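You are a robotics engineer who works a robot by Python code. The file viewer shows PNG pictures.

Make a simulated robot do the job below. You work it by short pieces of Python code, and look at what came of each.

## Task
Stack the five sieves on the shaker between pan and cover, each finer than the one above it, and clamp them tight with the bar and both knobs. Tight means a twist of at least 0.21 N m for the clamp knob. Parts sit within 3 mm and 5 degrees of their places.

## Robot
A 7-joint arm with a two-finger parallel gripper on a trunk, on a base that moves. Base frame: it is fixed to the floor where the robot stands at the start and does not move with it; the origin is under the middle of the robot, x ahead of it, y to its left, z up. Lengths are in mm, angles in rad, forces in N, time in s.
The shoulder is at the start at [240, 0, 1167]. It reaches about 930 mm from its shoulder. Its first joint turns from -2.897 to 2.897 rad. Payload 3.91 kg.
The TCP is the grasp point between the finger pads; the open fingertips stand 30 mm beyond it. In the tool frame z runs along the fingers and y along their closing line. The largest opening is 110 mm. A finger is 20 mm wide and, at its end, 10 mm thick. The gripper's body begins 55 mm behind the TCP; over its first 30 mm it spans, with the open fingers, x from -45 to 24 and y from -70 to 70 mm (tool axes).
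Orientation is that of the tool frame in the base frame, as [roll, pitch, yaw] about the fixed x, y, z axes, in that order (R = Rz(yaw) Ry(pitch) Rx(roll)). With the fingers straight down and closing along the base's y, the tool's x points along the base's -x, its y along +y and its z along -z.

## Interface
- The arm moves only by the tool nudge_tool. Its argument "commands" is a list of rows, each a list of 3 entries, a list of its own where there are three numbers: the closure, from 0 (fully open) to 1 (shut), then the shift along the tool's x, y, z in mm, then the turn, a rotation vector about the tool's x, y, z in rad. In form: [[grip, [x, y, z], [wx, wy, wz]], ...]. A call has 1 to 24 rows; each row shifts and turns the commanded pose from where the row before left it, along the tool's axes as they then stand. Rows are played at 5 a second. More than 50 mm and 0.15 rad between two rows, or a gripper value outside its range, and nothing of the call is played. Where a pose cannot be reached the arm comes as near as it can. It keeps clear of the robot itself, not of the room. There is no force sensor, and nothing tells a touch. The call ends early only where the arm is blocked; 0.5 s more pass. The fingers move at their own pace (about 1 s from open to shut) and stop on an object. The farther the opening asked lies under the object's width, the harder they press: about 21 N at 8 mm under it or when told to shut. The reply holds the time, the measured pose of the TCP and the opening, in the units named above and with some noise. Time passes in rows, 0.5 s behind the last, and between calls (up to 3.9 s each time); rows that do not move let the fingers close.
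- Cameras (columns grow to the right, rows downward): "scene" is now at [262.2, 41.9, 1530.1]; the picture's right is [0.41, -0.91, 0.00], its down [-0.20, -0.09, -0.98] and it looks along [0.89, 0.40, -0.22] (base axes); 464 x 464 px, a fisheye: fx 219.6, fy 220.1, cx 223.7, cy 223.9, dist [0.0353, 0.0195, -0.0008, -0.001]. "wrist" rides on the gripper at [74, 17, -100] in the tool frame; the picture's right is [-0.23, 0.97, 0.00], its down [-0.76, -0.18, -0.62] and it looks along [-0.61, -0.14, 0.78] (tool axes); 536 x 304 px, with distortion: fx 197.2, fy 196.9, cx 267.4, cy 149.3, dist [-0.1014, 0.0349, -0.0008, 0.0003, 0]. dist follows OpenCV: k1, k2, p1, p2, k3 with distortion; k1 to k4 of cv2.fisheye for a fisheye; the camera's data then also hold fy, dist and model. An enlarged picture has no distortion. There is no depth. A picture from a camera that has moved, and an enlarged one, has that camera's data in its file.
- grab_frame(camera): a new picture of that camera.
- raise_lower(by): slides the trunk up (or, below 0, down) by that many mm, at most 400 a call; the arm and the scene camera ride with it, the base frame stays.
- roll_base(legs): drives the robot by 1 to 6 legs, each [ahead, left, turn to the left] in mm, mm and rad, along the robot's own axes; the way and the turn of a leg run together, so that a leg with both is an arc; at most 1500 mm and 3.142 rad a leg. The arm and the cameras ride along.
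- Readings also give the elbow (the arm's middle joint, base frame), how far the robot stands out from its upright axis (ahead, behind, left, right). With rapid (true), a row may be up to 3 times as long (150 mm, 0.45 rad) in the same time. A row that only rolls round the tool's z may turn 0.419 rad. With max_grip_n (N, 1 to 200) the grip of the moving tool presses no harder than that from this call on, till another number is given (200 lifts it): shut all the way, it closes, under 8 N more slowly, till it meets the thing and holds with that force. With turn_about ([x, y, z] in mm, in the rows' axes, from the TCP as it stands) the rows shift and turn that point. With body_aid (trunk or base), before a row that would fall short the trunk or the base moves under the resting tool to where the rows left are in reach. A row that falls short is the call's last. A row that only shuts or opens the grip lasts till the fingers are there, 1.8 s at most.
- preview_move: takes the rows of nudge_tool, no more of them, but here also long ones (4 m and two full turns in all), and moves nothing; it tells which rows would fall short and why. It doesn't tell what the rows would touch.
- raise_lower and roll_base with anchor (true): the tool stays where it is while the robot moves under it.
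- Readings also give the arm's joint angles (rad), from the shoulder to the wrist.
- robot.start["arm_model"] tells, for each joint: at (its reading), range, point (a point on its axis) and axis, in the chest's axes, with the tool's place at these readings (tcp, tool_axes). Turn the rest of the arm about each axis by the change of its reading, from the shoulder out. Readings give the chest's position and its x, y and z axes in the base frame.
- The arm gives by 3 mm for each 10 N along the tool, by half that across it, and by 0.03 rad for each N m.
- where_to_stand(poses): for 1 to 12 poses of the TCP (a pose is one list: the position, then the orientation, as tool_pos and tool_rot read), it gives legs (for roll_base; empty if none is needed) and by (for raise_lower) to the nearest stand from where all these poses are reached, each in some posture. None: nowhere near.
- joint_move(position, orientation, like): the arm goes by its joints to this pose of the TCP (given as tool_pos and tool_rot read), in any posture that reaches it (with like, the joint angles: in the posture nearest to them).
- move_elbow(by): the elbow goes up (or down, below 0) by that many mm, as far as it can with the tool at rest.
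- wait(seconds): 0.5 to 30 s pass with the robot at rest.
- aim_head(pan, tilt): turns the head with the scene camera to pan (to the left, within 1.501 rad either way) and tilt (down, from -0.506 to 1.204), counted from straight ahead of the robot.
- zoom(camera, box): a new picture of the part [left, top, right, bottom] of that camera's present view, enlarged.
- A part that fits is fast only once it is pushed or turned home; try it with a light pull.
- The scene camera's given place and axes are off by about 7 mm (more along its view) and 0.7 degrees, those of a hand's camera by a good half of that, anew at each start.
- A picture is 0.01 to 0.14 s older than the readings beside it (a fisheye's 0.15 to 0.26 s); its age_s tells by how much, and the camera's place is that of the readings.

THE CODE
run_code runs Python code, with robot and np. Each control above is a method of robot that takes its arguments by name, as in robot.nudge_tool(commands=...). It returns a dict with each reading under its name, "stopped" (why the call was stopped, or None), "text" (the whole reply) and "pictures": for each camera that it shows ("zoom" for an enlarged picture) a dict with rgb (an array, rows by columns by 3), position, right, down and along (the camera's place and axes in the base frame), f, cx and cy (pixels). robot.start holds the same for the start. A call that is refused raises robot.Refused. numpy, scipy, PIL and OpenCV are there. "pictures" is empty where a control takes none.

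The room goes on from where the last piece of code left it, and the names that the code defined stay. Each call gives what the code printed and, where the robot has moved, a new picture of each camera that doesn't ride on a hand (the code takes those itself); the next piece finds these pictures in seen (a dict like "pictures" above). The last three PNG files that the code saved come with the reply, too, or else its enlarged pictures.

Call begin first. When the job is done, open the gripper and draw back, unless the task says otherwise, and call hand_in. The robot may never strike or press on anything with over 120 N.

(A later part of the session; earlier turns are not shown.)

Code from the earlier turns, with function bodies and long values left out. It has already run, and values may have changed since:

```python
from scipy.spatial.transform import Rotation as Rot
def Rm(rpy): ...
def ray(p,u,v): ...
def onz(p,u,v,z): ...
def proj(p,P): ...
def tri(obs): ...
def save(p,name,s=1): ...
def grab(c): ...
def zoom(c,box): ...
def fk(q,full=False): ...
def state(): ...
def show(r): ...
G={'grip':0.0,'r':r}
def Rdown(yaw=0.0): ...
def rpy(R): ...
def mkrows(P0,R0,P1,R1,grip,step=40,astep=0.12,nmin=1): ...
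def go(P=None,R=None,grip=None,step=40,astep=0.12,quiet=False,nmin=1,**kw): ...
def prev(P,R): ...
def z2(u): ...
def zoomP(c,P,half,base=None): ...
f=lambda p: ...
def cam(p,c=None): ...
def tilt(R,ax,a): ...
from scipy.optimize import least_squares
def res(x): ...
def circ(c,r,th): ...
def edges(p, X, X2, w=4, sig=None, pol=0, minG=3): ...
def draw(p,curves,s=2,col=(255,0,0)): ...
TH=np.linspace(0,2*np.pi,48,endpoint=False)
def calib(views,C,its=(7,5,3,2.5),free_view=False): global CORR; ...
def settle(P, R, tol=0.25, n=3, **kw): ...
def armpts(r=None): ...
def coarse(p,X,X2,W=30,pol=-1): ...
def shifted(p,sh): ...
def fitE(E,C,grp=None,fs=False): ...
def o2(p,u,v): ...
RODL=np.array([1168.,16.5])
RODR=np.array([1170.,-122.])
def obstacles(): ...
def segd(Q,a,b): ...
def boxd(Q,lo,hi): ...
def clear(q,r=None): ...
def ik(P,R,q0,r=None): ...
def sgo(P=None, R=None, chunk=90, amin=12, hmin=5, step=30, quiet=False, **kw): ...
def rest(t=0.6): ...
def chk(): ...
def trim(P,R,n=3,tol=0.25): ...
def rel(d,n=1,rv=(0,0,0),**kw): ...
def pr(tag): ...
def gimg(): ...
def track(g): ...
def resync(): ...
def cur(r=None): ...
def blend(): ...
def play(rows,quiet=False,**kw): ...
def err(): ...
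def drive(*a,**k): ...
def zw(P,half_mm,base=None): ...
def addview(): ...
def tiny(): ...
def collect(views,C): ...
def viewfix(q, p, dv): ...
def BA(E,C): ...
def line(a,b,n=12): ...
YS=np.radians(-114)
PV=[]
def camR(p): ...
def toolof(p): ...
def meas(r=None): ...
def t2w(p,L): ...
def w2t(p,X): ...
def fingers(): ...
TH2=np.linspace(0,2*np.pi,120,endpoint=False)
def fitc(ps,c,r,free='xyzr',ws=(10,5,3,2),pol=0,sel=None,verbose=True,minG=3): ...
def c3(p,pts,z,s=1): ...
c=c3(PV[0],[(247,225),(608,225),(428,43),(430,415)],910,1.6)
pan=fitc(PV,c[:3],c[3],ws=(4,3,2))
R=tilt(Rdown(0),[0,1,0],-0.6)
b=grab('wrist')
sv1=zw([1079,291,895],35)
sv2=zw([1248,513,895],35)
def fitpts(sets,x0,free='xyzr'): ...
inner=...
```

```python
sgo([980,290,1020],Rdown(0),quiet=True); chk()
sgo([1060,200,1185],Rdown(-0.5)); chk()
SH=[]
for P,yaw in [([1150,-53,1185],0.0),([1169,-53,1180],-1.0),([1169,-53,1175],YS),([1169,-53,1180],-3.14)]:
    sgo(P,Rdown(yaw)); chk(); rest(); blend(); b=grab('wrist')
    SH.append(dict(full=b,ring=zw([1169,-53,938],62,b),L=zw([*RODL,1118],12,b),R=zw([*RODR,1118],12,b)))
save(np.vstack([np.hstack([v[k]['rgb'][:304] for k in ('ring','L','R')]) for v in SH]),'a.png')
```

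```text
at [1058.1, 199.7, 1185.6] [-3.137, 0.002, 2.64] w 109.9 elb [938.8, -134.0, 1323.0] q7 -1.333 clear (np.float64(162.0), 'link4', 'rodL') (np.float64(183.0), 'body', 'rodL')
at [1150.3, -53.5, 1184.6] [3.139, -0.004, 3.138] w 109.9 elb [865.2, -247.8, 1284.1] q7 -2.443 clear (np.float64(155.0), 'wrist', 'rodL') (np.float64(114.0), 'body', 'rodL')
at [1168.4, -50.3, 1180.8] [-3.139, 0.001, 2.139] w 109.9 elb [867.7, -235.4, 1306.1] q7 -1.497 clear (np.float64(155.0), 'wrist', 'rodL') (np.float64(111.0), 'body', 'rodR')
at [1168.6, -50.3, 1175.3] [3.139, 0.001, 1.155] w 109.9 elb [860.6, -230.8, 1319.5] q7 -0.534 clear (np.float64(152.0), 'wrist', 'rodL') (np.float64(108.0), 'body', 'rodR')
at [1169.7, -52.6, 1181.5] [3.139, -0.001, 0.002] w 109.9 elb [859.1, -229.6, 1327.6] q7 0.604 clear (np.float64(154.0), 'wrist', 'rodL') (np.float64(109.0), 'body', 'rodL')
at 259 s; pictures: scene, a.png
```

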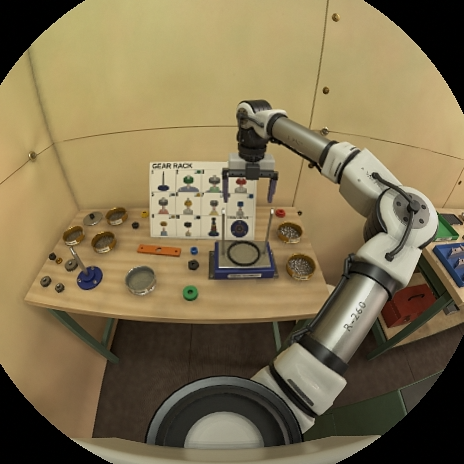

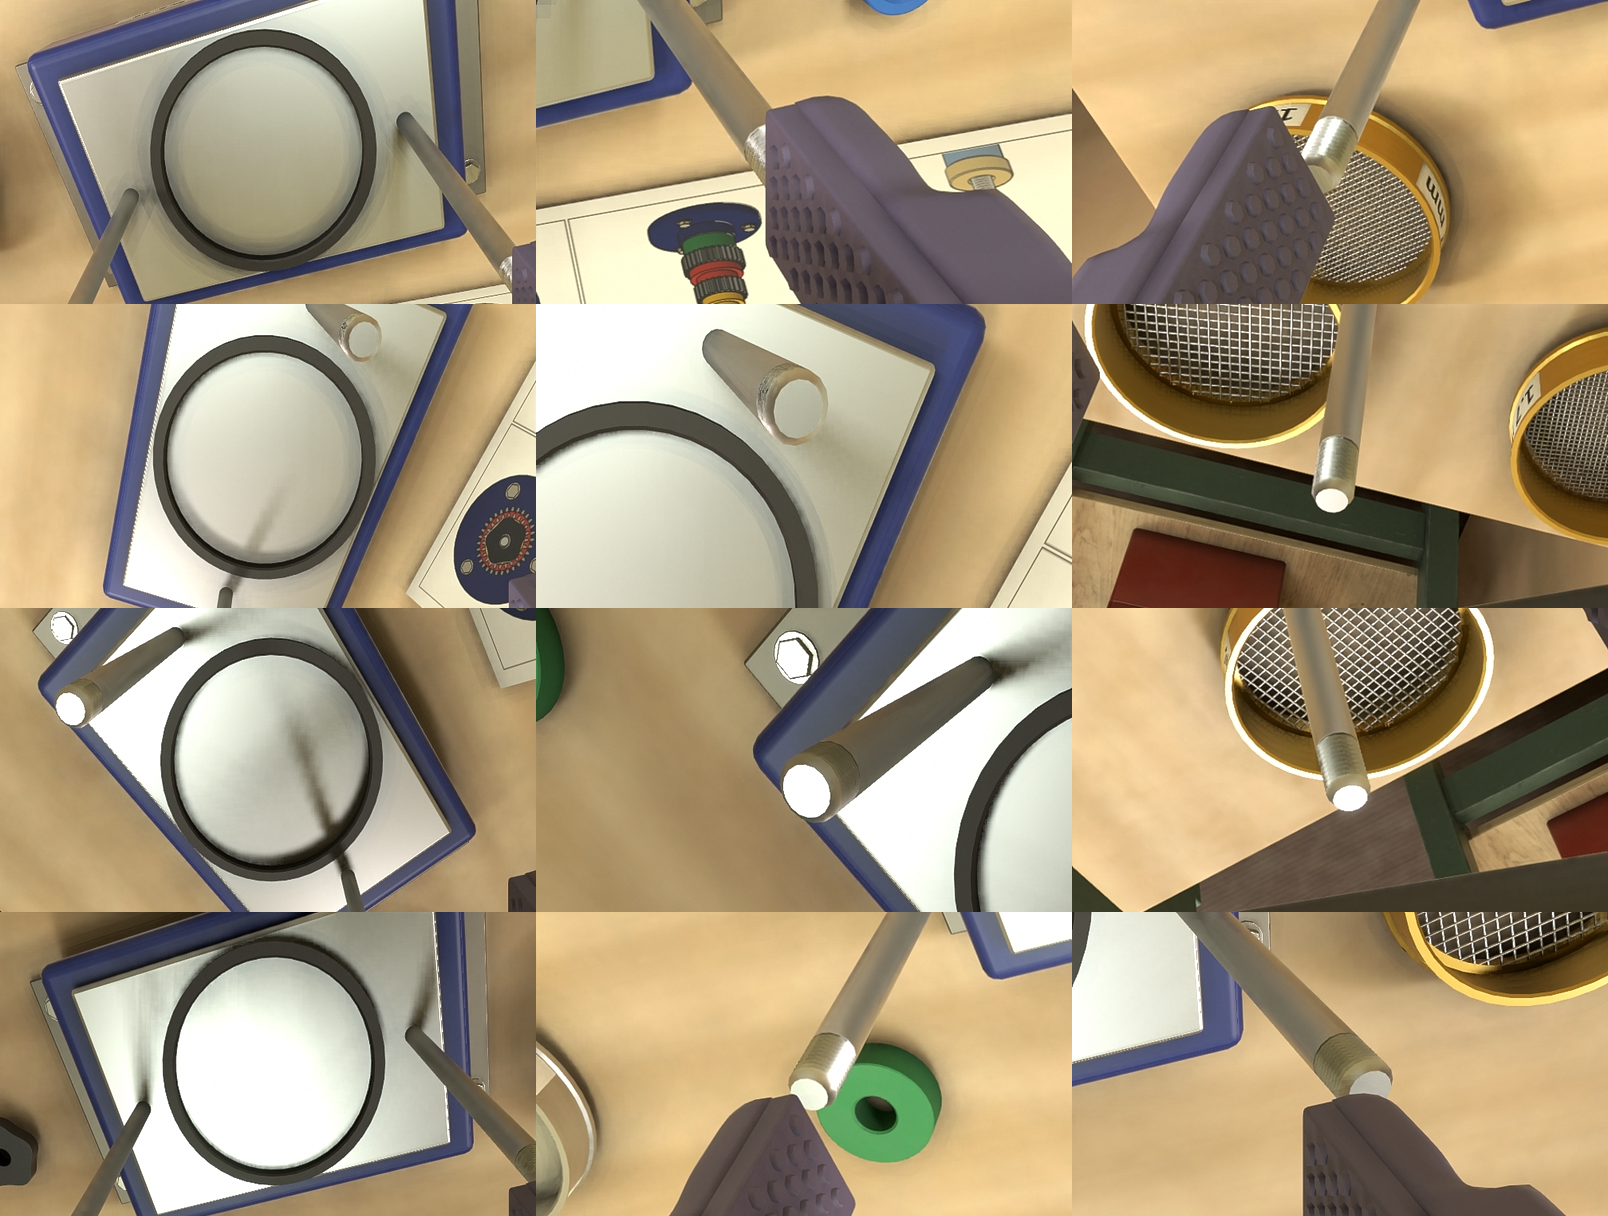

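```python
XL,e=tri([(cam(SH[1]['L']),797-536,407-304),(cam(SH[2]['L']),807-536,791-608),(cam(SH[3]['L']),812-536,1094-912)]); print(XL,e)
XR,e=tri([(cam(SH[1]['R']),1331-1072,500-304),(cam(SH[2]['R']),1350-1072,797-608),(cam(SH[3]['R']),1371-1072,1086-912)]); print(XR,e)
print(np.linalg.norm(XL-XR),(XL+XR)/2)
def far(p,X,x):
    d=x[:2]-np.array(cam(p)['position'])[:2]; d/=np.linalg.norm(d); return (X[:,:2]-x[:2])@d>5
def near(p,X,x):
    d=x[:2]-np.array(cam(p)['position'])[:2]; d/=np.linalg.norm(d); return (X[:,:2]-x[:2])@d<-35
rg=[v['ring'] for v in SH]; m=(XL+XR)/2
ro=fitc(rg,[m[0],m[1],940],55,ws=(6,4,2),pol=-1,sel=far)
ri=fitc(rg,[m[0],m[1],934],49,ws=(6,4,2),pol=1,sel=far)
ri2=fitc(rg,[m[0],m[1],940],49,ws=(6,4,2),pol=1,sel=near,free='zr')
save(np.vstack([draw(p,[circ(c[:3],c[3],TH) for c in (ro,ri)],2) for p in rg[1:3]]),'a.png')
```

```text
[1167.693   14.16  1125.703] [0.37379093482006326, 2.9818807839549324, 2.6010397647882946]
[1169.618 -125.297 1126.097] [3.714028656338738, 2.7132293327211654, 2.0188482378478474]
139.47004609056523 [1168.656  -55.568 1125.9  ]
circle [1168.61  -55.59  946.34   54.35] n 222 inl 130 med 0.24
circle [1168.45  -55.69  937.66   48.7 ] n 222 inl 134 med 0.2
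circle [1168.66  -55.57  939.64   48.38] n 117 inl 62 med 0.28
at 259 s; pictures: a.png
```

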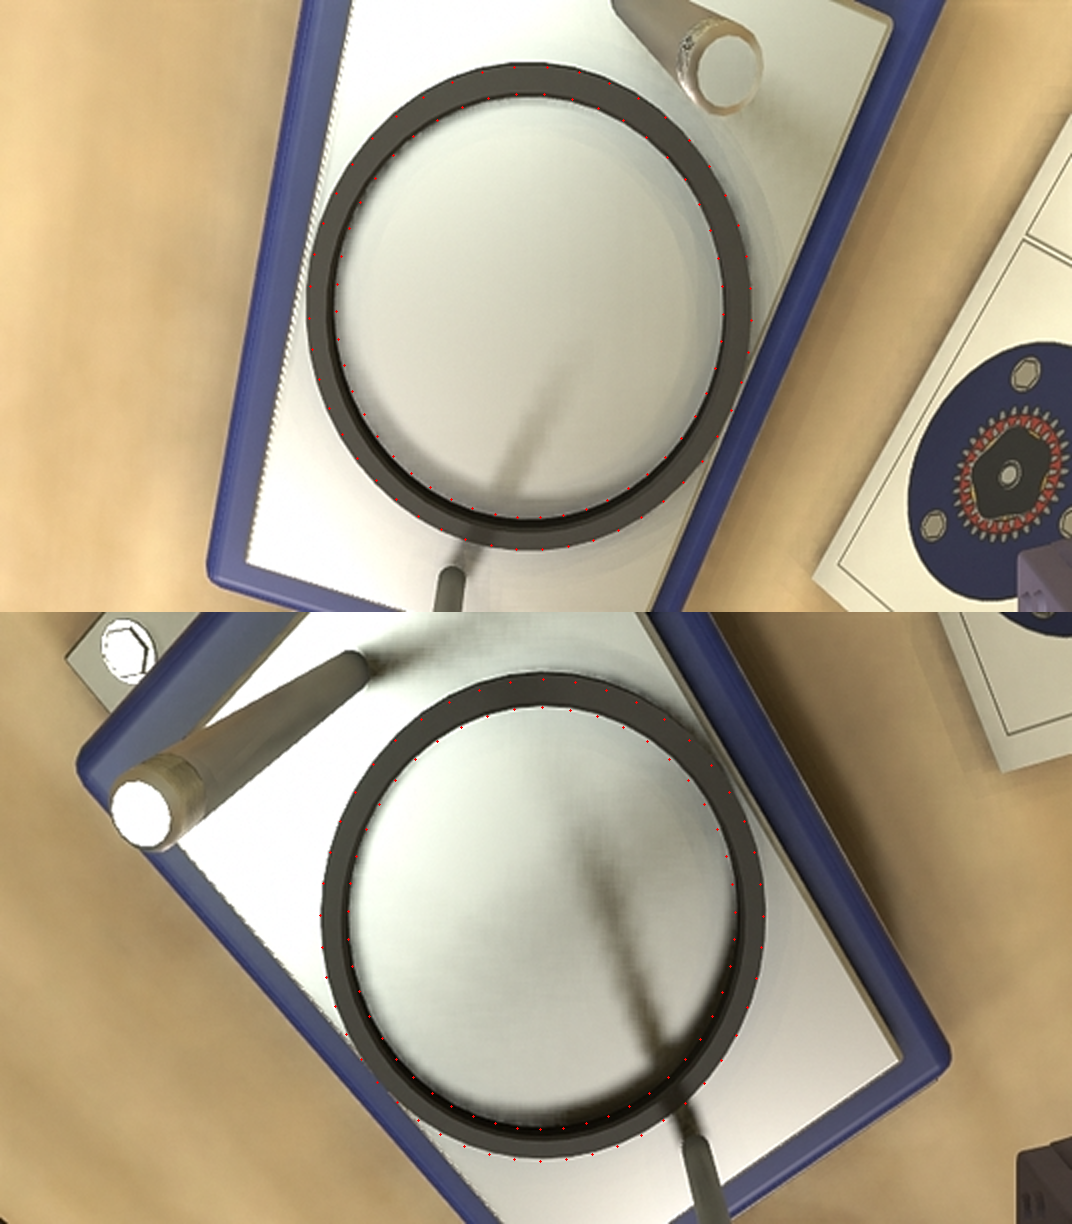

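```python
RODL=np.array([1167.7,14.4]); RODR=np.array([1169.6,-125.5]); SEAT=np.array([1168.6,-55.6]); ZT=880.7
OB=obstacles(); OB['rodL'][:,2]+=5; OB['rodR'][:,2]+=5
def arc(lim):
    def sel(p,X,x):
        d=x[:2]-np.array(cam(p)['position'])[:2]; d/=np.linalg.norm(d); return (X[:,:2]-x[:2])@d>lim
    return sel
RO=52.3
def rim(p,c,free='xy',W=14,r=RO,lim=-22,verbose=True):
    # outer silhouette of the top bead, far side and flanks
    c=np.array(c,float); q=cam(p); best=None
    X=circ(c,r,TH2); m=arc(lim)(p,X,c)
    sh,sc=coarse(p,X[m],circ(c,r,TH2+.01)[m],W=W,pol=0) if W else (np.zeros(2),0)
    c=onz(q,*(proj(q,c)[0]+sh),c[2])
    return fitc([p],c,r,free=free,ws=(3,2,2),sel=arc(lim),verbose=verbose)
def goto_meas(P,R,tol=0.5,n=3,**kw):
    # small corrections in free air till the camera-derived pose is the asked one
    for i in range(n):
        rest(0.5); Pm,Rm_=meas(); e=np.array(P)-Pm; a=Rot.from_matrix(R@Rm_.T).as_rotvec()
        if np.linalg.norm(e)<tol and np.linalg.norm(a)<0.004: break
        assert np.linalg.norm(e)<8
        Pc,Rc=cur(); go(Pc+e,Rot.from_rotvec(a).as_matrix()@Rc,quiet=True); chk()
    else: rest(0.5)
    Pm,Rm_=meas(); return (Pm-P).round(2),Rot.from_matrix(Rm_@R.T).as_rotvec().round(4).tolist()
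RS=Rdown(YS)
sgo([1100,150,1190],RS,quiet=True); chk(); sgo([1079.5,291.7,1100],RS,quiet=True); chk(); rest(); blend()
sgo([1079.5,291.7,955],RS); chk(); rest(); blend()
print(goto_meas(np.array([1079.5,291.7,955]),RS))
p=zw([1079.5,291.7,908],58); c=rim(p,[1079.5,291.7,911.3]); print('in tool',w2t(p,c[:3])); c2=rim(p,c[:3],free='xyr')
save(draw(p,[circ(c[:3],c[3],TH)],2.5),'a.png')
```

```text
at [1078.7, 292.7, 953.9] [3.14, 0.006, 1.153] w 109.9 elb [997.3, -54.2, 1222.7] q7 0.284 clear (np.float64(80.0), 'link4', 'rodL') (np.float64(133.0), 'cam', 'post')
(array([0.7 , 0.33, 0.05]), [-0.0059, 0.0006, -0.0008])
circle [1080.28  292.04  911.3    52.3 ] n 77 inl 71 med 0.05
in tool [ 0.286 -0.014 43.746]
circle [1080.14  291.89  911.3    52.12] n 77 inl 76 med 0.04
at 272 s; pictures: scene, a.png
```

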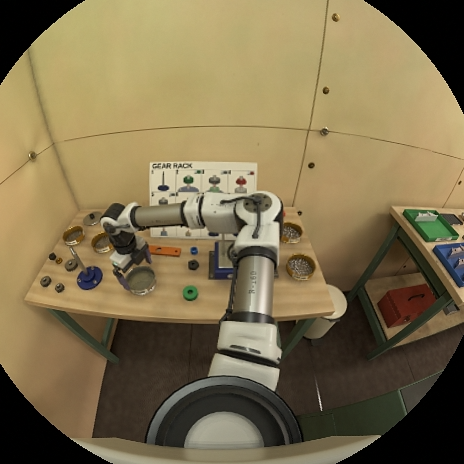

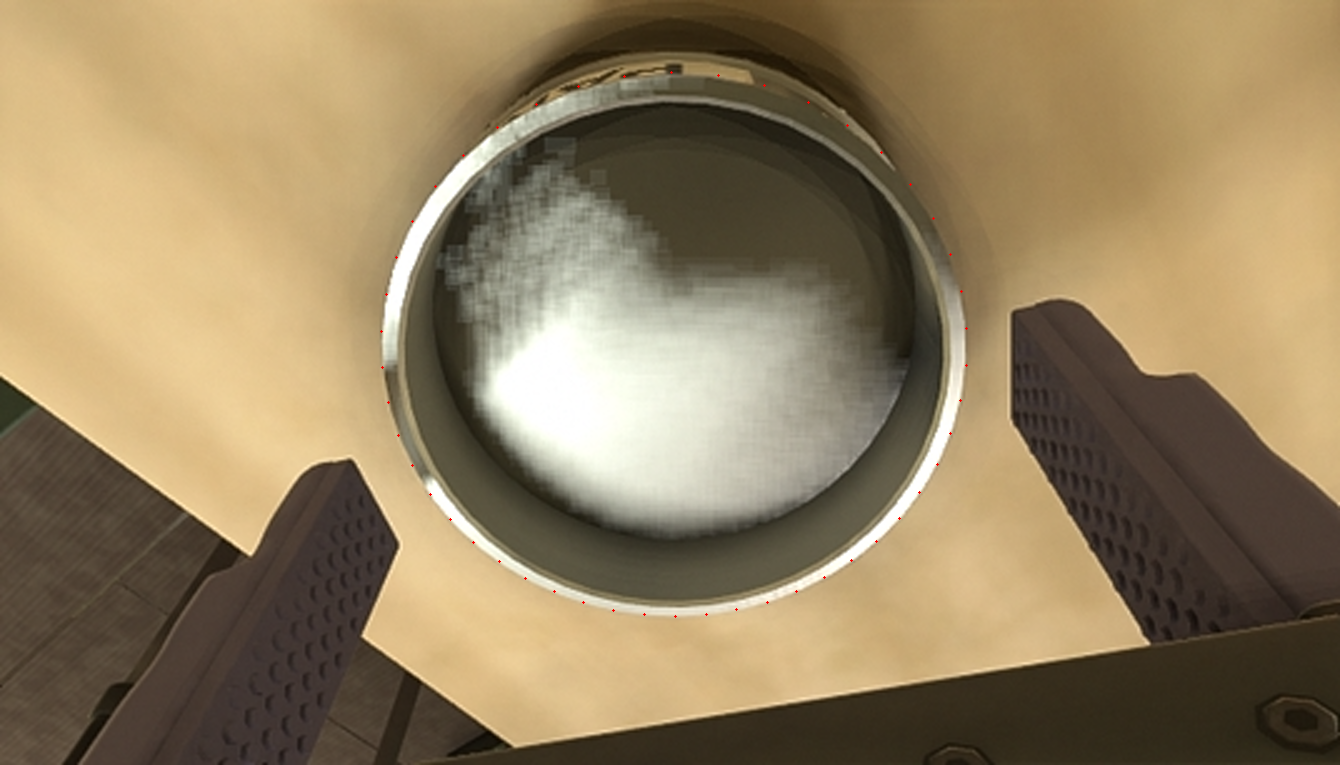

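```python
def dz(d,step=8,**kw):
    Pc,Rc=cur(); r=go(Pc+[0,0,d],Rc,step=step,quiet=True,**kw); return r
dz(-20,5); chk(); rest(); p=zw([1080,292,908],58); c=rim(p,[1080.2,292,911.3],W=0); print('in tool',w2t(p,c[:3]),err())
if abs(w2t(p,c[:3])[1])<1.5:
    dz(919.2-meas()[0][2],5); chk(); rest(); p=zw([1080,292,908],58); c=rim(p,[1080.2,292,911.3],W=0); print('in tool',w2t(p,c[:3]),err(),meas()[0])
save(draw(p,[circ(c[:3],c[3],TH)],2.5),'a.png')
```

```text
circle [1079.83  291.86  911.3    52.3 ] n 76 inl 75 med 0.08
in tool [-1.099  1.021 25.226] (array([1.1, 1.2, 0.2]), [0.0045, -0.0003, 0.0023])
circle [1081.46  292.5   911.3    52.3 ] n 53 inl 28 med 0.28
in tool [0.99  0.822 6.841] (array([ 2.1, -0. , -0.8]), [0.0052, -0.0015, 0.0031]) [1080.291  291.893  918.135]
at 276 s; pictures: scene, a.png
```

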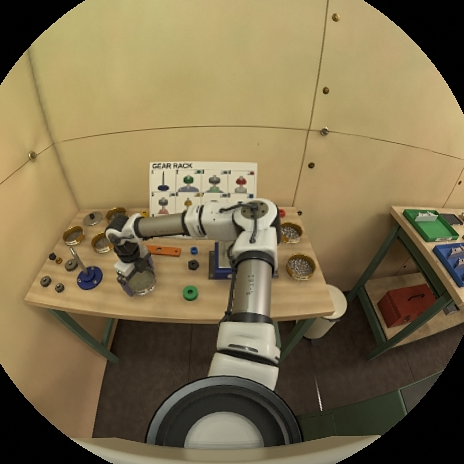

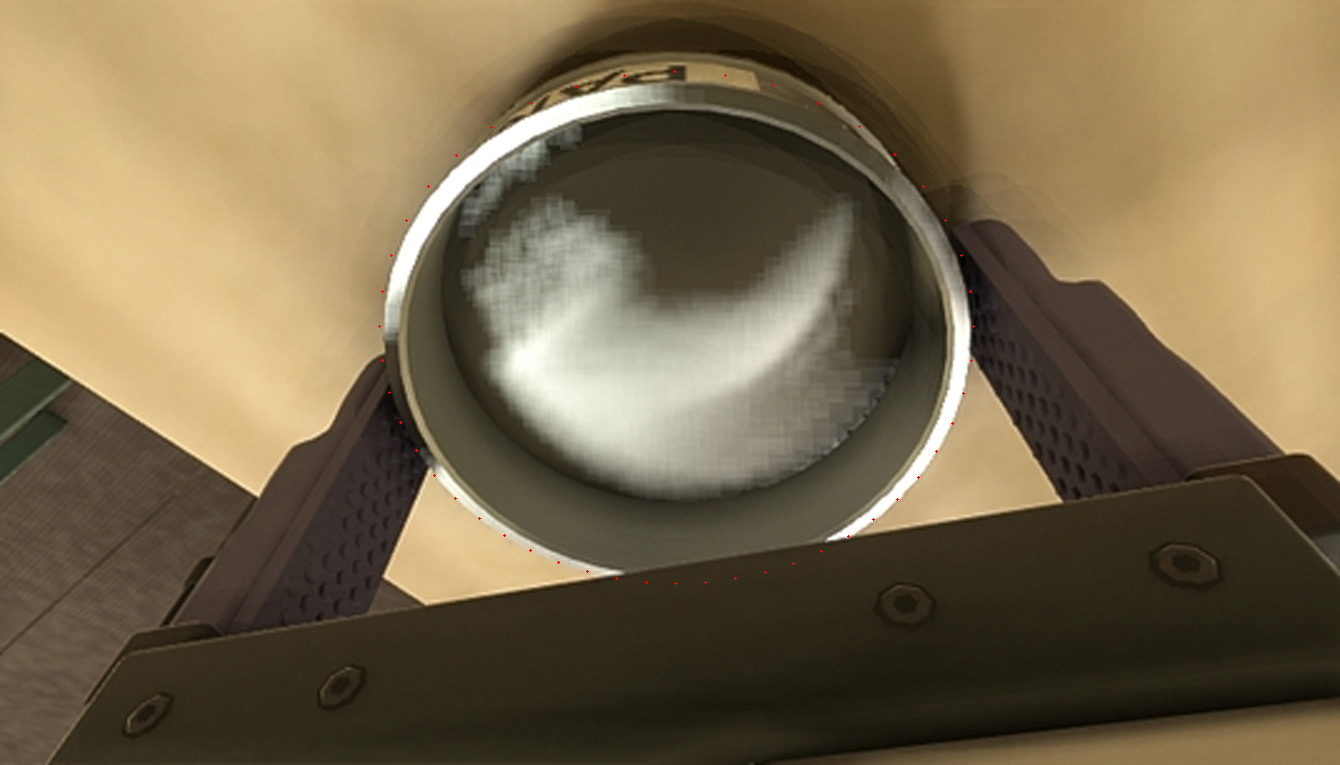

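```python
def visible(p,X,held=None):
    L=w2t(p,X); o=w2t(p,cam(p)['position']); t=np.linspace(0.02,0.985,160)[None,:,None]
    S=o+(L[:,None,:]-o)*t; x,y,z=S[...,0],abs(S[...,1]),S[...,2]; hw=p['w']/2
    occ=((x<26)&(x>-46)&(y<72)&(z>-100)&(z<-53))|((abs(x)<12)&(y>hw-1.2)&(y<hw+18)&(z>-56)&(z<31.5))
    if held is not None: occ|=held(S)
    return ~occ.any(1)
RI=48.7
def rim(p,c,free='xy',W=14,held=None,ws=(4,3,2),verbose=True,ro=None,ri=None,use='oi'):
    x=np.r_[np.array(c,float)[:3],ro or RO,ri or RI]; q=cam(p); idx=['xyzoi'.index(k) for k in free]
    d=x[:2]-q['position'][:2]; d/=np.linalg.norm(d); cs=np.cos(TH2)*d[0]+np.sin(TH2)*d[1]
    sets=[(3,cs>-0.5)]*('o' in use)+[(4,cs<-0.45)]*('i' in use)
    if W:
        Xs=[];X2=[]
        for j,m in sets:
            X=circ(x[:3],x[j],TH2); m=m&visible(p,X,held); Xs.append(X[m]); X2.append(circ(x[:3],x[j],TH2+.01)[m])
        sh,sc=coarse(p,np.vstack(Xs),np.vstack(X2),W=W,pol=0); x[:3]=onz(q,*(proj(q,x[:3])[0]+sh),x[2])
    for w in ws:
        E=[]
        for j,m in sets:
            X=circ(x[:3],x[j],TH2); ok,e,n=edges(p,X,circ(x[:3],x[j],TH2+.01),w=w); ok&=m&visible(p,X,held); E.append((j,TH2[ok],e[ok],n[ok]))
        sc=((x[:3]-q['position'])@q['along'])/q['f']
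        def res(y):
            z=x.copy(); z[idx]=y
            return np.concatenate([((proj(q,circ(z[:3],z[j],th))-e)*n).sum(1)*sc for j,th,e,n in E if len(th)])
        s=least_squares(res,x[idx],loss='cauchy',f_scale=0.25); x[idx]=s.x
    if verbose: print('rim',x.round(2),'n',len(s.fun),'inl',int((abs(s.fun)<0.3).sum()),'tool',w2t(p,x[:3]).round(2))
    return x
def drawrim(p,x,s=2): return draw(p,[circ(x[:3],x[3],TH),circ(x[:3],x[4],TH)],s)
for pp in PV+[p]:
    pp.setdefault('w',109.9); x=rim(pp,[1080,292,911.5],free='xyoi')
RO=52.1
x=rim(p,[1080,292,911.5],free='xyz')
def grip(g,n=5,**kw):
    G['grip']=g; r=play([[g,[0,0,0],[0,0,0]]]*n,True,**kw); print('width',r['gripper_width']); return r
grip(1.0); rest(); print(err())
p1=zw([1080,292,908],58); x=rim(p1,[1080,292,911.5],free='xyz')
dz(25,5); chk(); rest(); print(G['r']['gripper_width'],err())
P,R=meas(); p2=zw(P+R@[0,0,10],58); x2=rim(p2,P+R@w2t(p1,x[:3]),free='xyz')
save(np.vstack([drawrim(p1,x),drawrim(p2,x2)]),'a.png')
```

```text
rim [1077.6   293.81  911.5    51.05   49.19] n 112 inl 59 tool [10.34  0.51 97.22]
rim [1079.48  292.47  911.5    52.54   48.88] n 122 inl 114 tool [-1.73 -6.5  99.29]
rim [1079.26  291.97  911.5    52.45   48.91] n 121 inl 110 tool [ 2.83  2.28 64.1 ]
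rim [1081.08  291.88  911.5    51.76   49.07] n 87 inl 67 tool [0.27 0.73 6.64]
rim [1080.59  292.17  911.88   52.1    48.7 ] n 86 inl 54 tool [0.34 0.16 6.26]
width 104.3
(array([ 2.1, -0. , -0.8]), [0.005, -0.0019, 0.0031])
rim [1080.4   292.22  911.69   52.1    48.7 ] n 79 inl 48 tool [ 0.31 -0.09  6.44]
104.3 (array([ 2.1,  1.3, -0.1]), [0.0038, 0.0012, 0.0024])
rim [1080.3   293.52  937.43   52.1    48.7 ] n 80 inl 49 tool [ 0.29 -0.11  6.41]
at 280 s; pictures: scene, a.png
```

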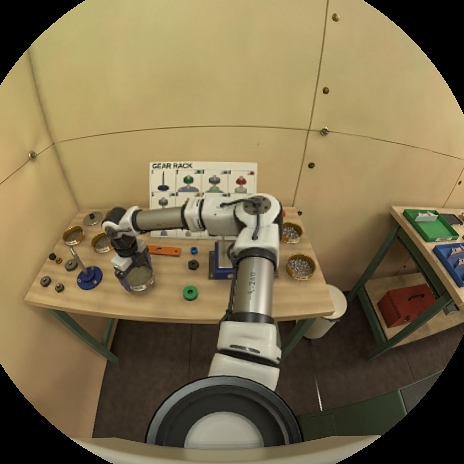

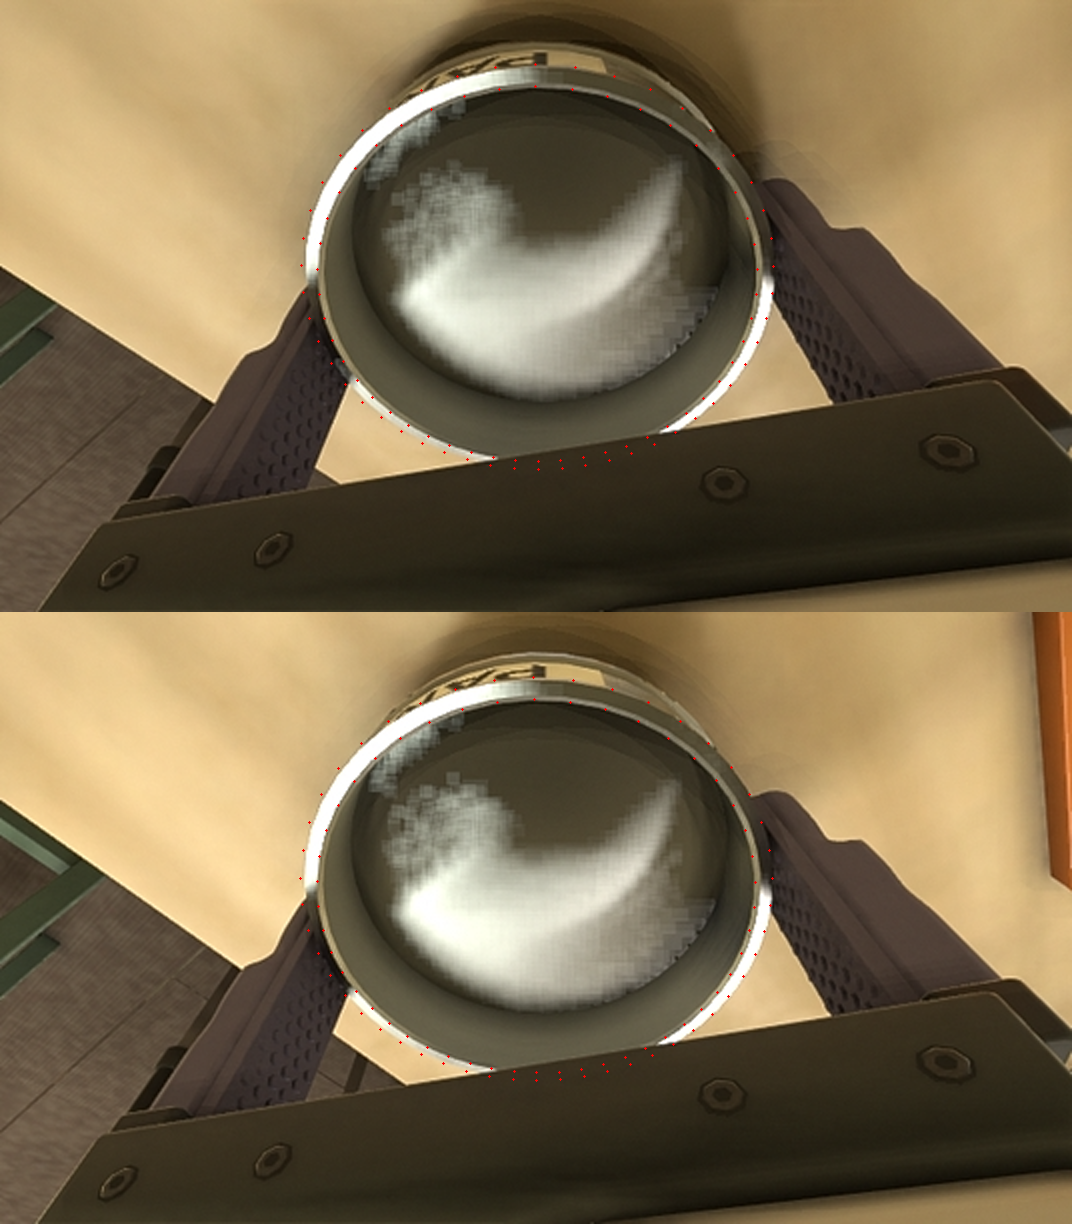

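```python
sgo([1080,292,1185],RS,step=25); chk()
sgo([*SEAT,1185],RS,step=25); chk(); rest(); blend()
print(goto_meas(np.array([*SEAT,1185]),RS,tol=0.8))
sgo([*cur()[0][:2],1110],cur()[1],step=15); chk(); rest(); print(meas()[0],err())
a=grab('wrist'); s1=zoomP('scene',[*SEAT,1100],45)
save(a,'a.png',2); save(s1,'b.png',2)
```

```text
at [1078.0, 292.7, 1186.9] [3.141, 0.0, 1.153] w 104.3 elb [964.5, -45.5, 1328.2] q7 0.187 clear (np.float64(111.0), 'link4', 'rodL') (np.float64(155.0), 'cam', 'post')
at [1166.3, -56.8, 1184.6] [3.139, 0.0, 1.152] w 104.3 elb [870.0, -239.9, 1291.6] q7 -0.501 clear (np.float64(146.0), 'wrist', 'rodL') (np.float64(110.0), 'body', 'rodL')
(array([0.67, 0.46, 1.36]), [-0.0007, -0.0031, -0.001])
at [1168.5, -54.4, 1108.7] [3.139, 0.0, 1.152] w 104.3 elb [871.7, -255.7, 1250.9] q7 -0.466 clear (np.float64(86.0), 'wrist', 'rodL') (np.float64(39.0), 'body', 'rodR')
[1170.626  -54.055 1108.666] (array([ 2.1,  1.6, -1.3]), [-0.0034, -0.0073, 0.0015])
at 295 s; pictures: scene, a.png, b.png
```

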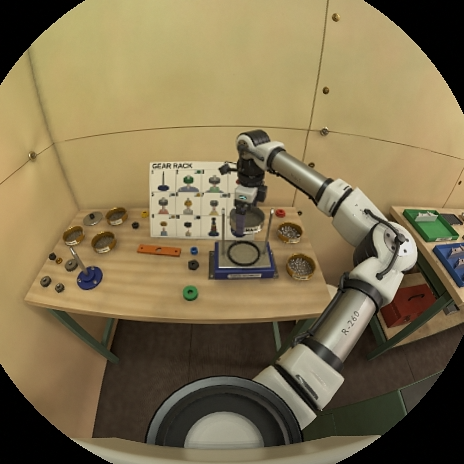

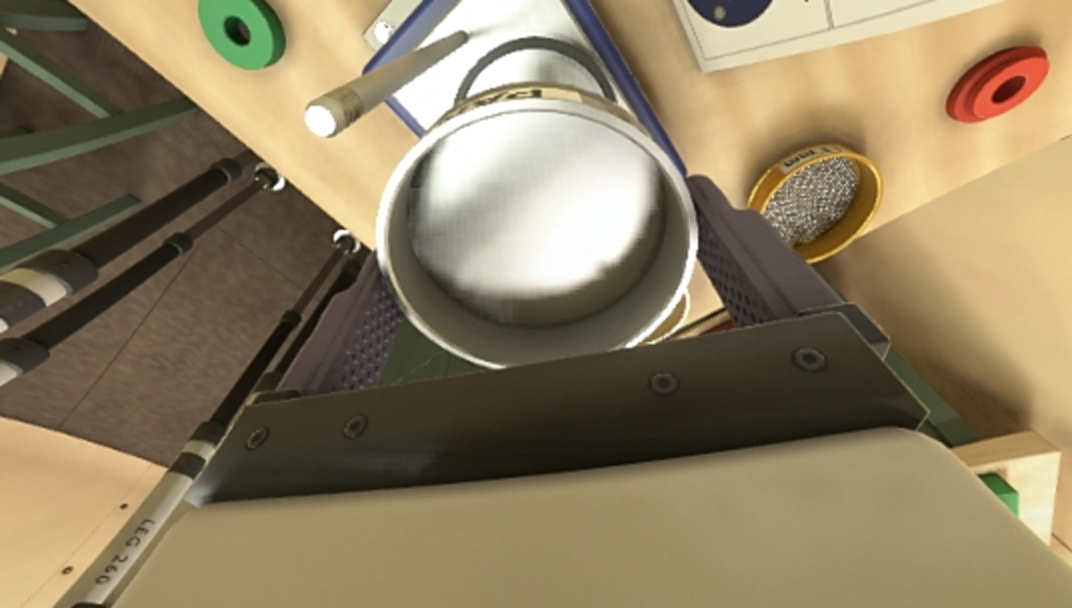

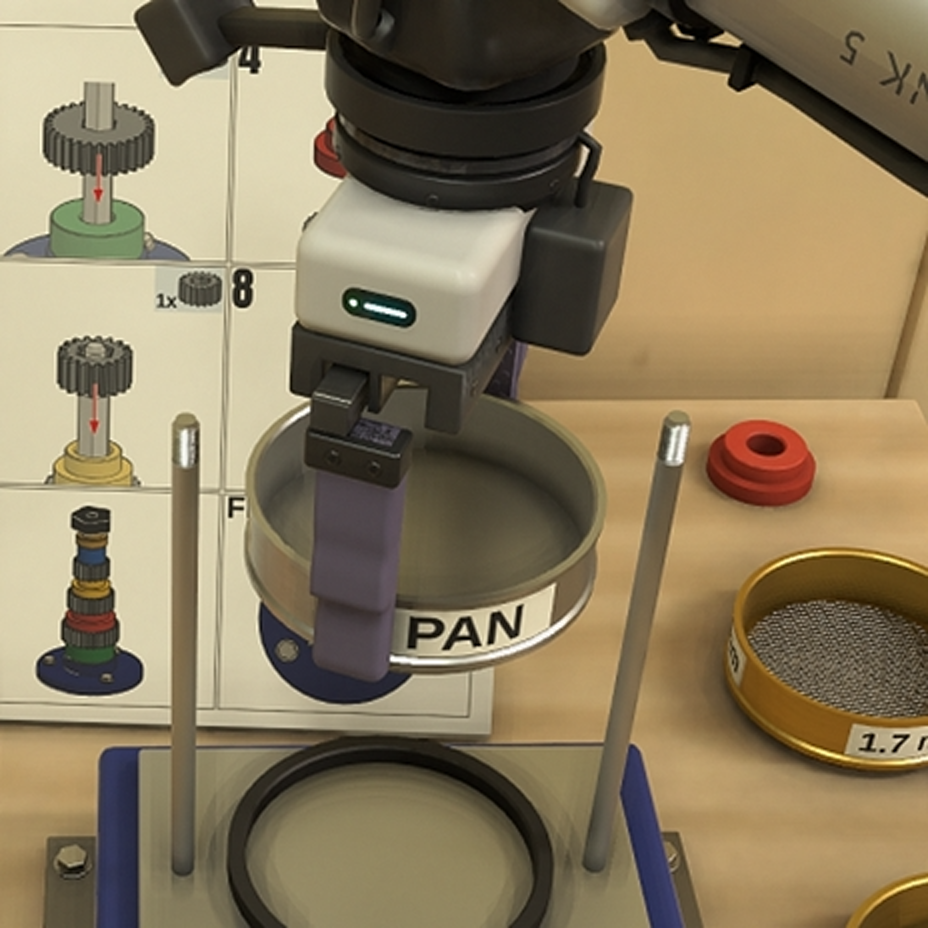

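```python
blend(); Pm,Rm_=meas(); e=np.r_[SEAT-Pm[:2],0]
sgo(cur()[0]+e+[0,0,-68],cur()[1],step=12); chk(); rest(); print(meas()[0],err()); blend()
s1=zoomP('scene',[*SEAT,1110],45); save(s1,'a.png',2)
sgo(cur()[0]+[0,0,-40],cur()[1],step=8); chk(); rest(); print(meas()[0],err()); blend()
s2=zoomP('scene',[*SEAT,1080],60); save(s2,'b.png',2)
P,R=meas(); p=zw(P+R@[25,0,40],55); save(draw(p,[circ([*SEAT,945],54.5,TH),circ([*SEAT,945],48.6,TH)],2.5),'c.png')
```

```text
at [1166.7, -56.3, 1040.8] [3.139, 0.0, 1.152] w 104.3 elb [869.4, -263.8, 1221.3] q7 -0.449 clear (np.float64(36.0), 'wrist', 'rodL') (np.float64(14.0), 'body', 'rodR')
[1168.868  -55.682 1041.608] (array([ 2. ,  1.3, -0.2]), [-0.0032, -0.0057, 0.001])
at [1166.0, -56.3, 1002.7] [3.139, 0.0, 1.152] w 104.3 elb [870.3, -264.8, 1203.7] q7 -0.442 clear (np.float64(20.0), 'wrist', 'rodR') (np.float64(13.0), 'body', 'rodR')
[1167.705  -55.838 1001.851] (array([0.5, 0.9, 0.1]), [-0.0018, -0.0049, -0.0004])
at 299 s; pictures: scene, a.png, b.png, c.png
```

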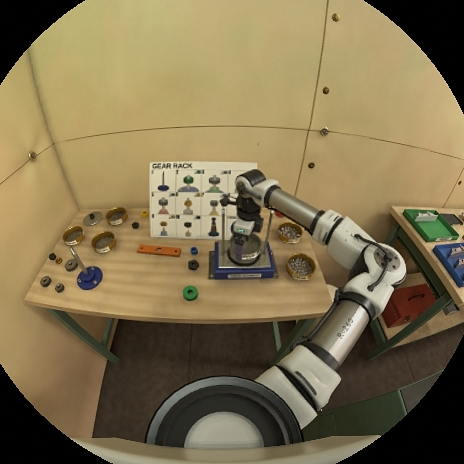

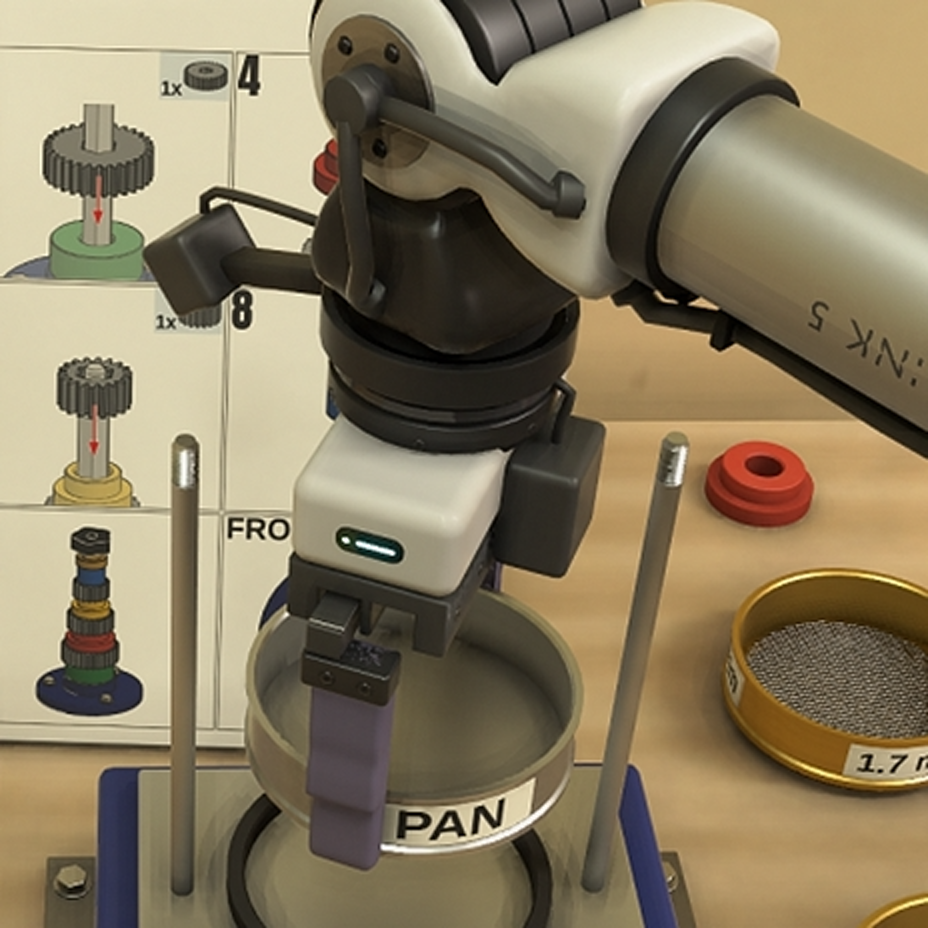

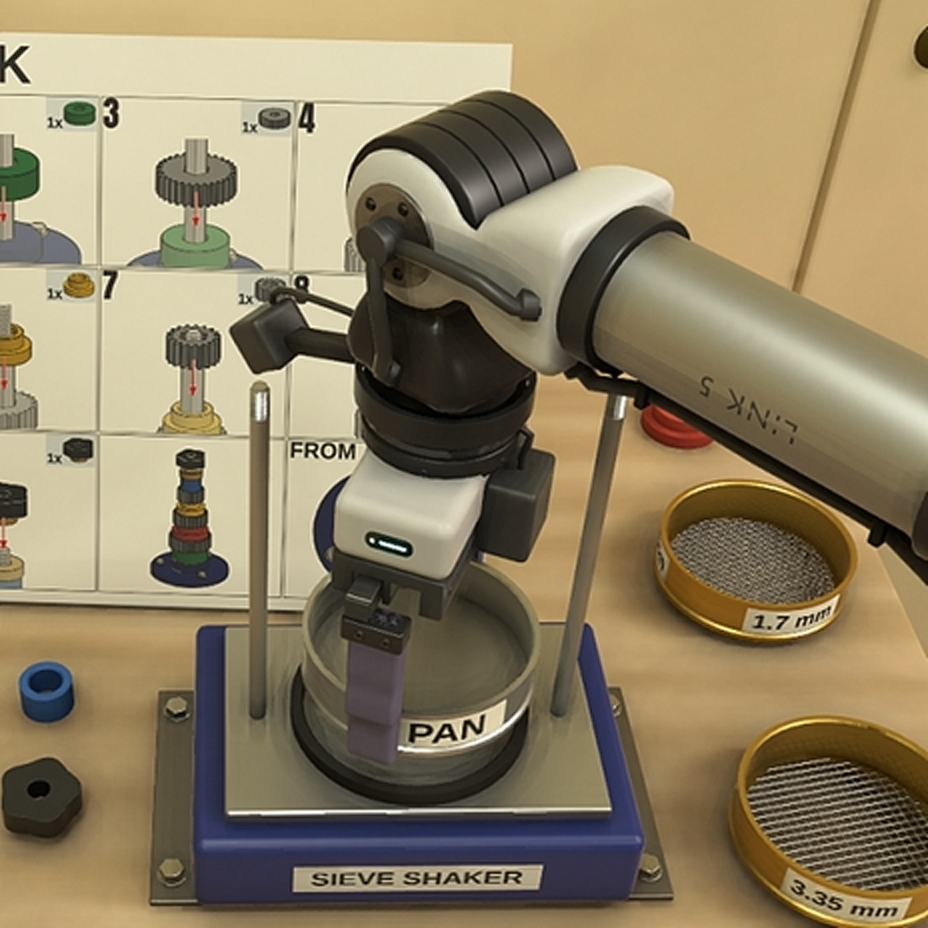

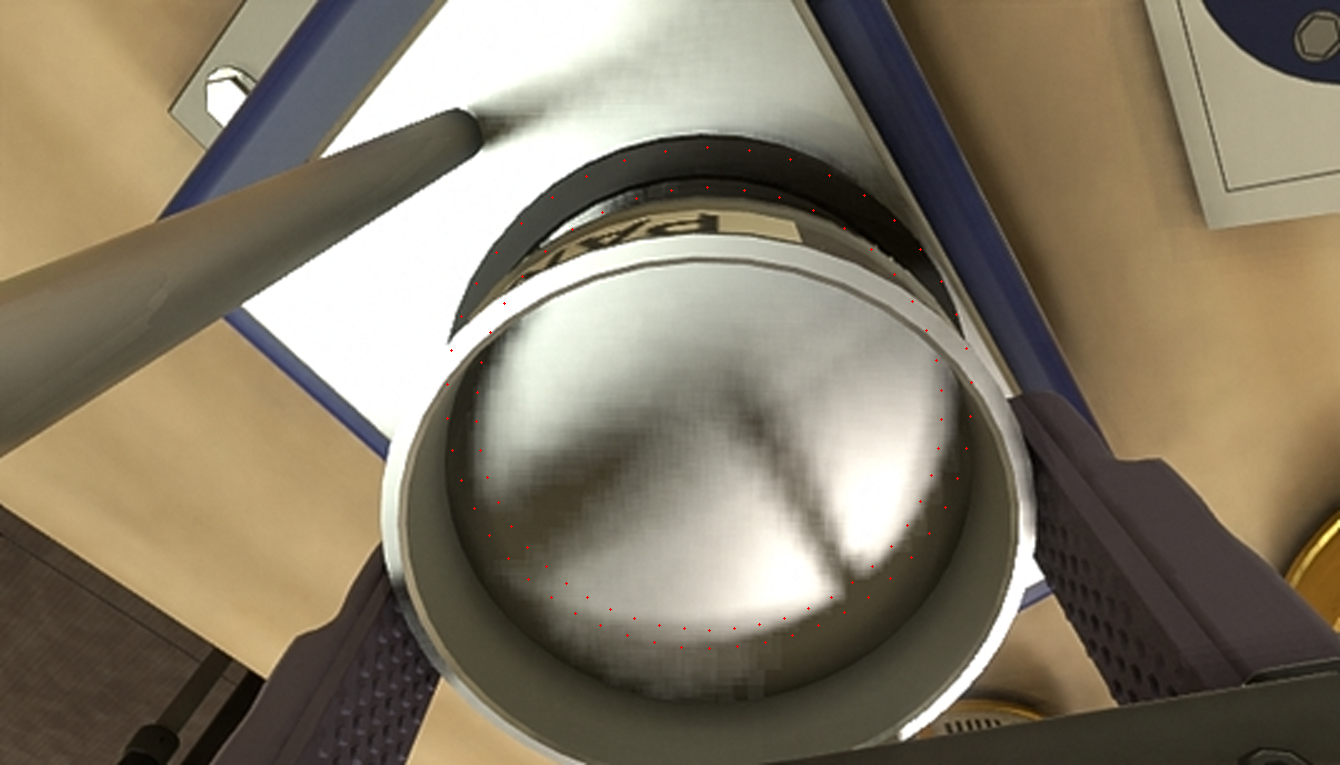

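```python
G['r']=robot.move_elbow(by=60); show(G['r']); rest(); print(err(),clear(G['r']['joint angles']))
def heldcyl(ztop,zbot): return lambda S:(np.hypot(S[...,0],S[...,1])<53.6)&(S[...,2]>ztop-1)&(S[...,2]<zbot-5)
def ringfit(r=54.5,z=938):
    P,R=meas(); p=zw(P+R@[38,5,45],42)
    x=fitc([p],[*SEAT,z],r,free='xy',ws=(8,4,2),pol=-1,sel=lambda p,X,x:visible(p,X,heldcyl(6,37.4)))
    return p,x
p,x=ringfit(); print(w2t(p,x[:3]),meas()[0])
print(fitc([v['ring'] for v in SH],[*SEAT,938],54.5,free='r',ws=(5,3,2),pol=-1,sel=near))
save(draw(p,[circ(x[:3],x[3],TH)],2.5),'c.png')
```

```text
t 299.8 pos [1166.0, -56.0, 1002.3] rot [-3.141, -0.005, 1.154] w 104.3 q [0.991, 1.836, -1.712, 1.709, -1.319, 1.396, -0.475] elb [869.3, -255.1, 1256.6] base [410.5, 15.8, -0.001] trunk [-685.0, -2.0] stopped None
(array([ 0.7, -0.1, -0.5]), [0.0049, -0.0028, 0.0014]) ((np.float64(19.0), 'wrist', 'rodR'), (np.float64(12.0), 'body', 'rodR'))
circle [1169.23  -55.11  938.     54.5 ] n 39 inl 29 med 0.08
[ 1.625  0.562 63.233] [1167.986  -56.677 1001.225]
circle [1168.6   -55.6   938.     54.92] n 127 inl 67 med 0.26
[1168.6    -55.6    938.      54.922]
at 300 s; pictures: scene, c.png
```

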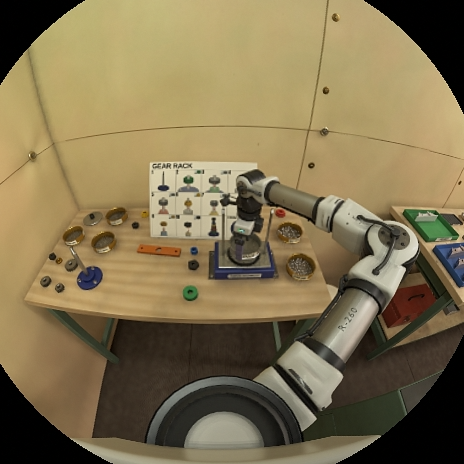

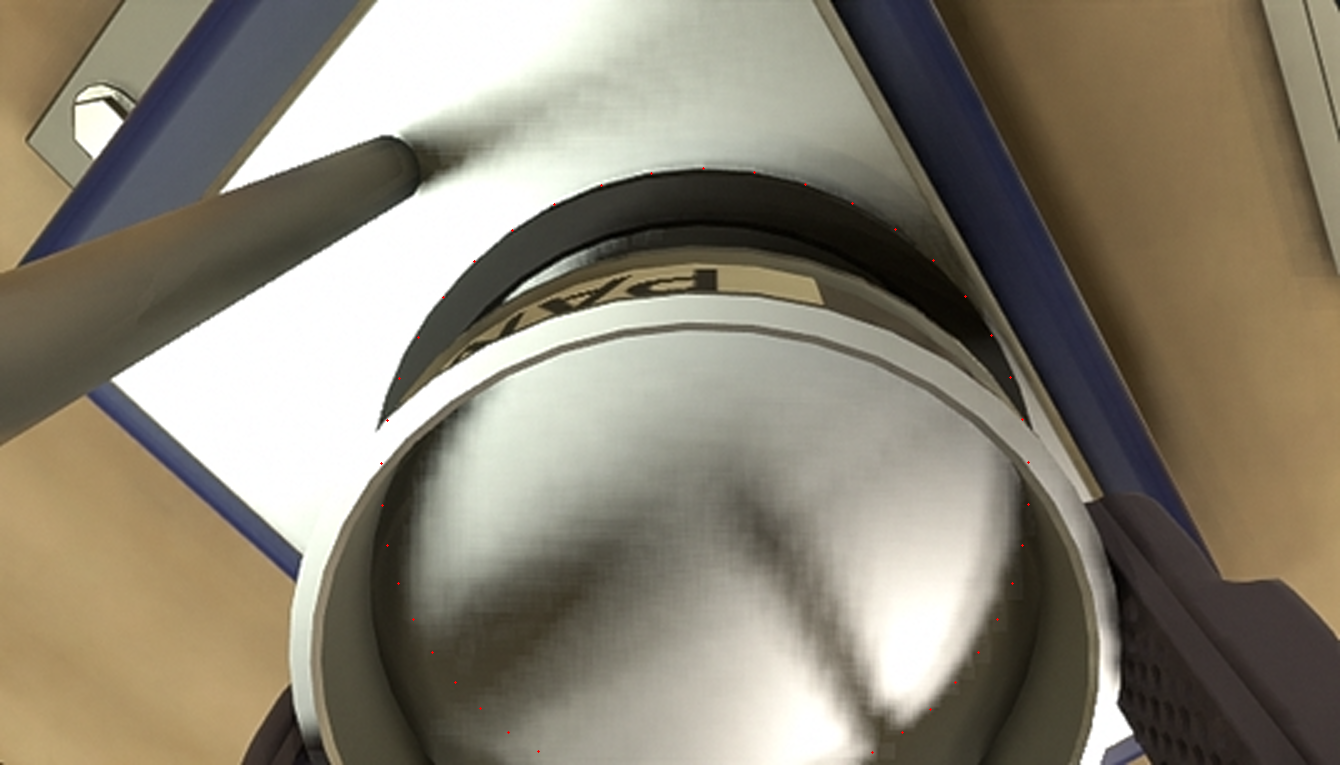

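```python
def tshift(d,n=1):
    Pc,Rc=cur(); return go(Pc+Rc@np.array(d,float),Rc,quiet=True,nmin=n)
tshift([0.8,0.35,16],4); chk(); rest(); blend(); print(meas()[0],err())
p,x=ringfit(55); t=w2t(p,x[:3]); print(t)
def probe(n,step=1.5,stop=None):
    z0=meas()[0][2]; c0=cur()[0][2]; log=[]
    for i in range(n):
        dz(-step,2); 
        if G['bad']: break
        rest(0.5); P,R=meas(); lag=(P[2]-z0)-(cur()[0][2]-c0); log.append((round(P[2],1),round(lag,1)))
        if stop and lag>stop: break
    print([(float(a),float(b)) for a,b in log],meas()[0],err())
if np.hypot(t[0]-0.3,t[1]-0.1)<1.3:
    probe(9,1.6,stop=2.2)
P,R=meas(); p=zw(P+R@[25,0,25],55); save(p,'b.png',2)
save(zoomP('scene',[*SEAT,960],20),'a.png',2)
```

```text
[1168.591  -56.144  987.102] (array([ 0.6, -0.1,  1.1]), [0.0043, -0.0025, 0.001])
circle [1169.35  -55.53  938.     55.  ] n 39 inl 28 med 0.08
[ 0.62   0.494 49.106]
[(984.6, -0.9), (983.0, -0.9), (981.4, -0.9), (979.1, -1.6), (978.7, -0.4), (978.6, 1.1), (978.8, 2.9)] [1167.904  -55.136  978.792] (array([-0.1,  0.9,  4. ]), [0.0045, -0.0024, 0.0013])
at 309 s; pictures: scene, b.png, a.png
```

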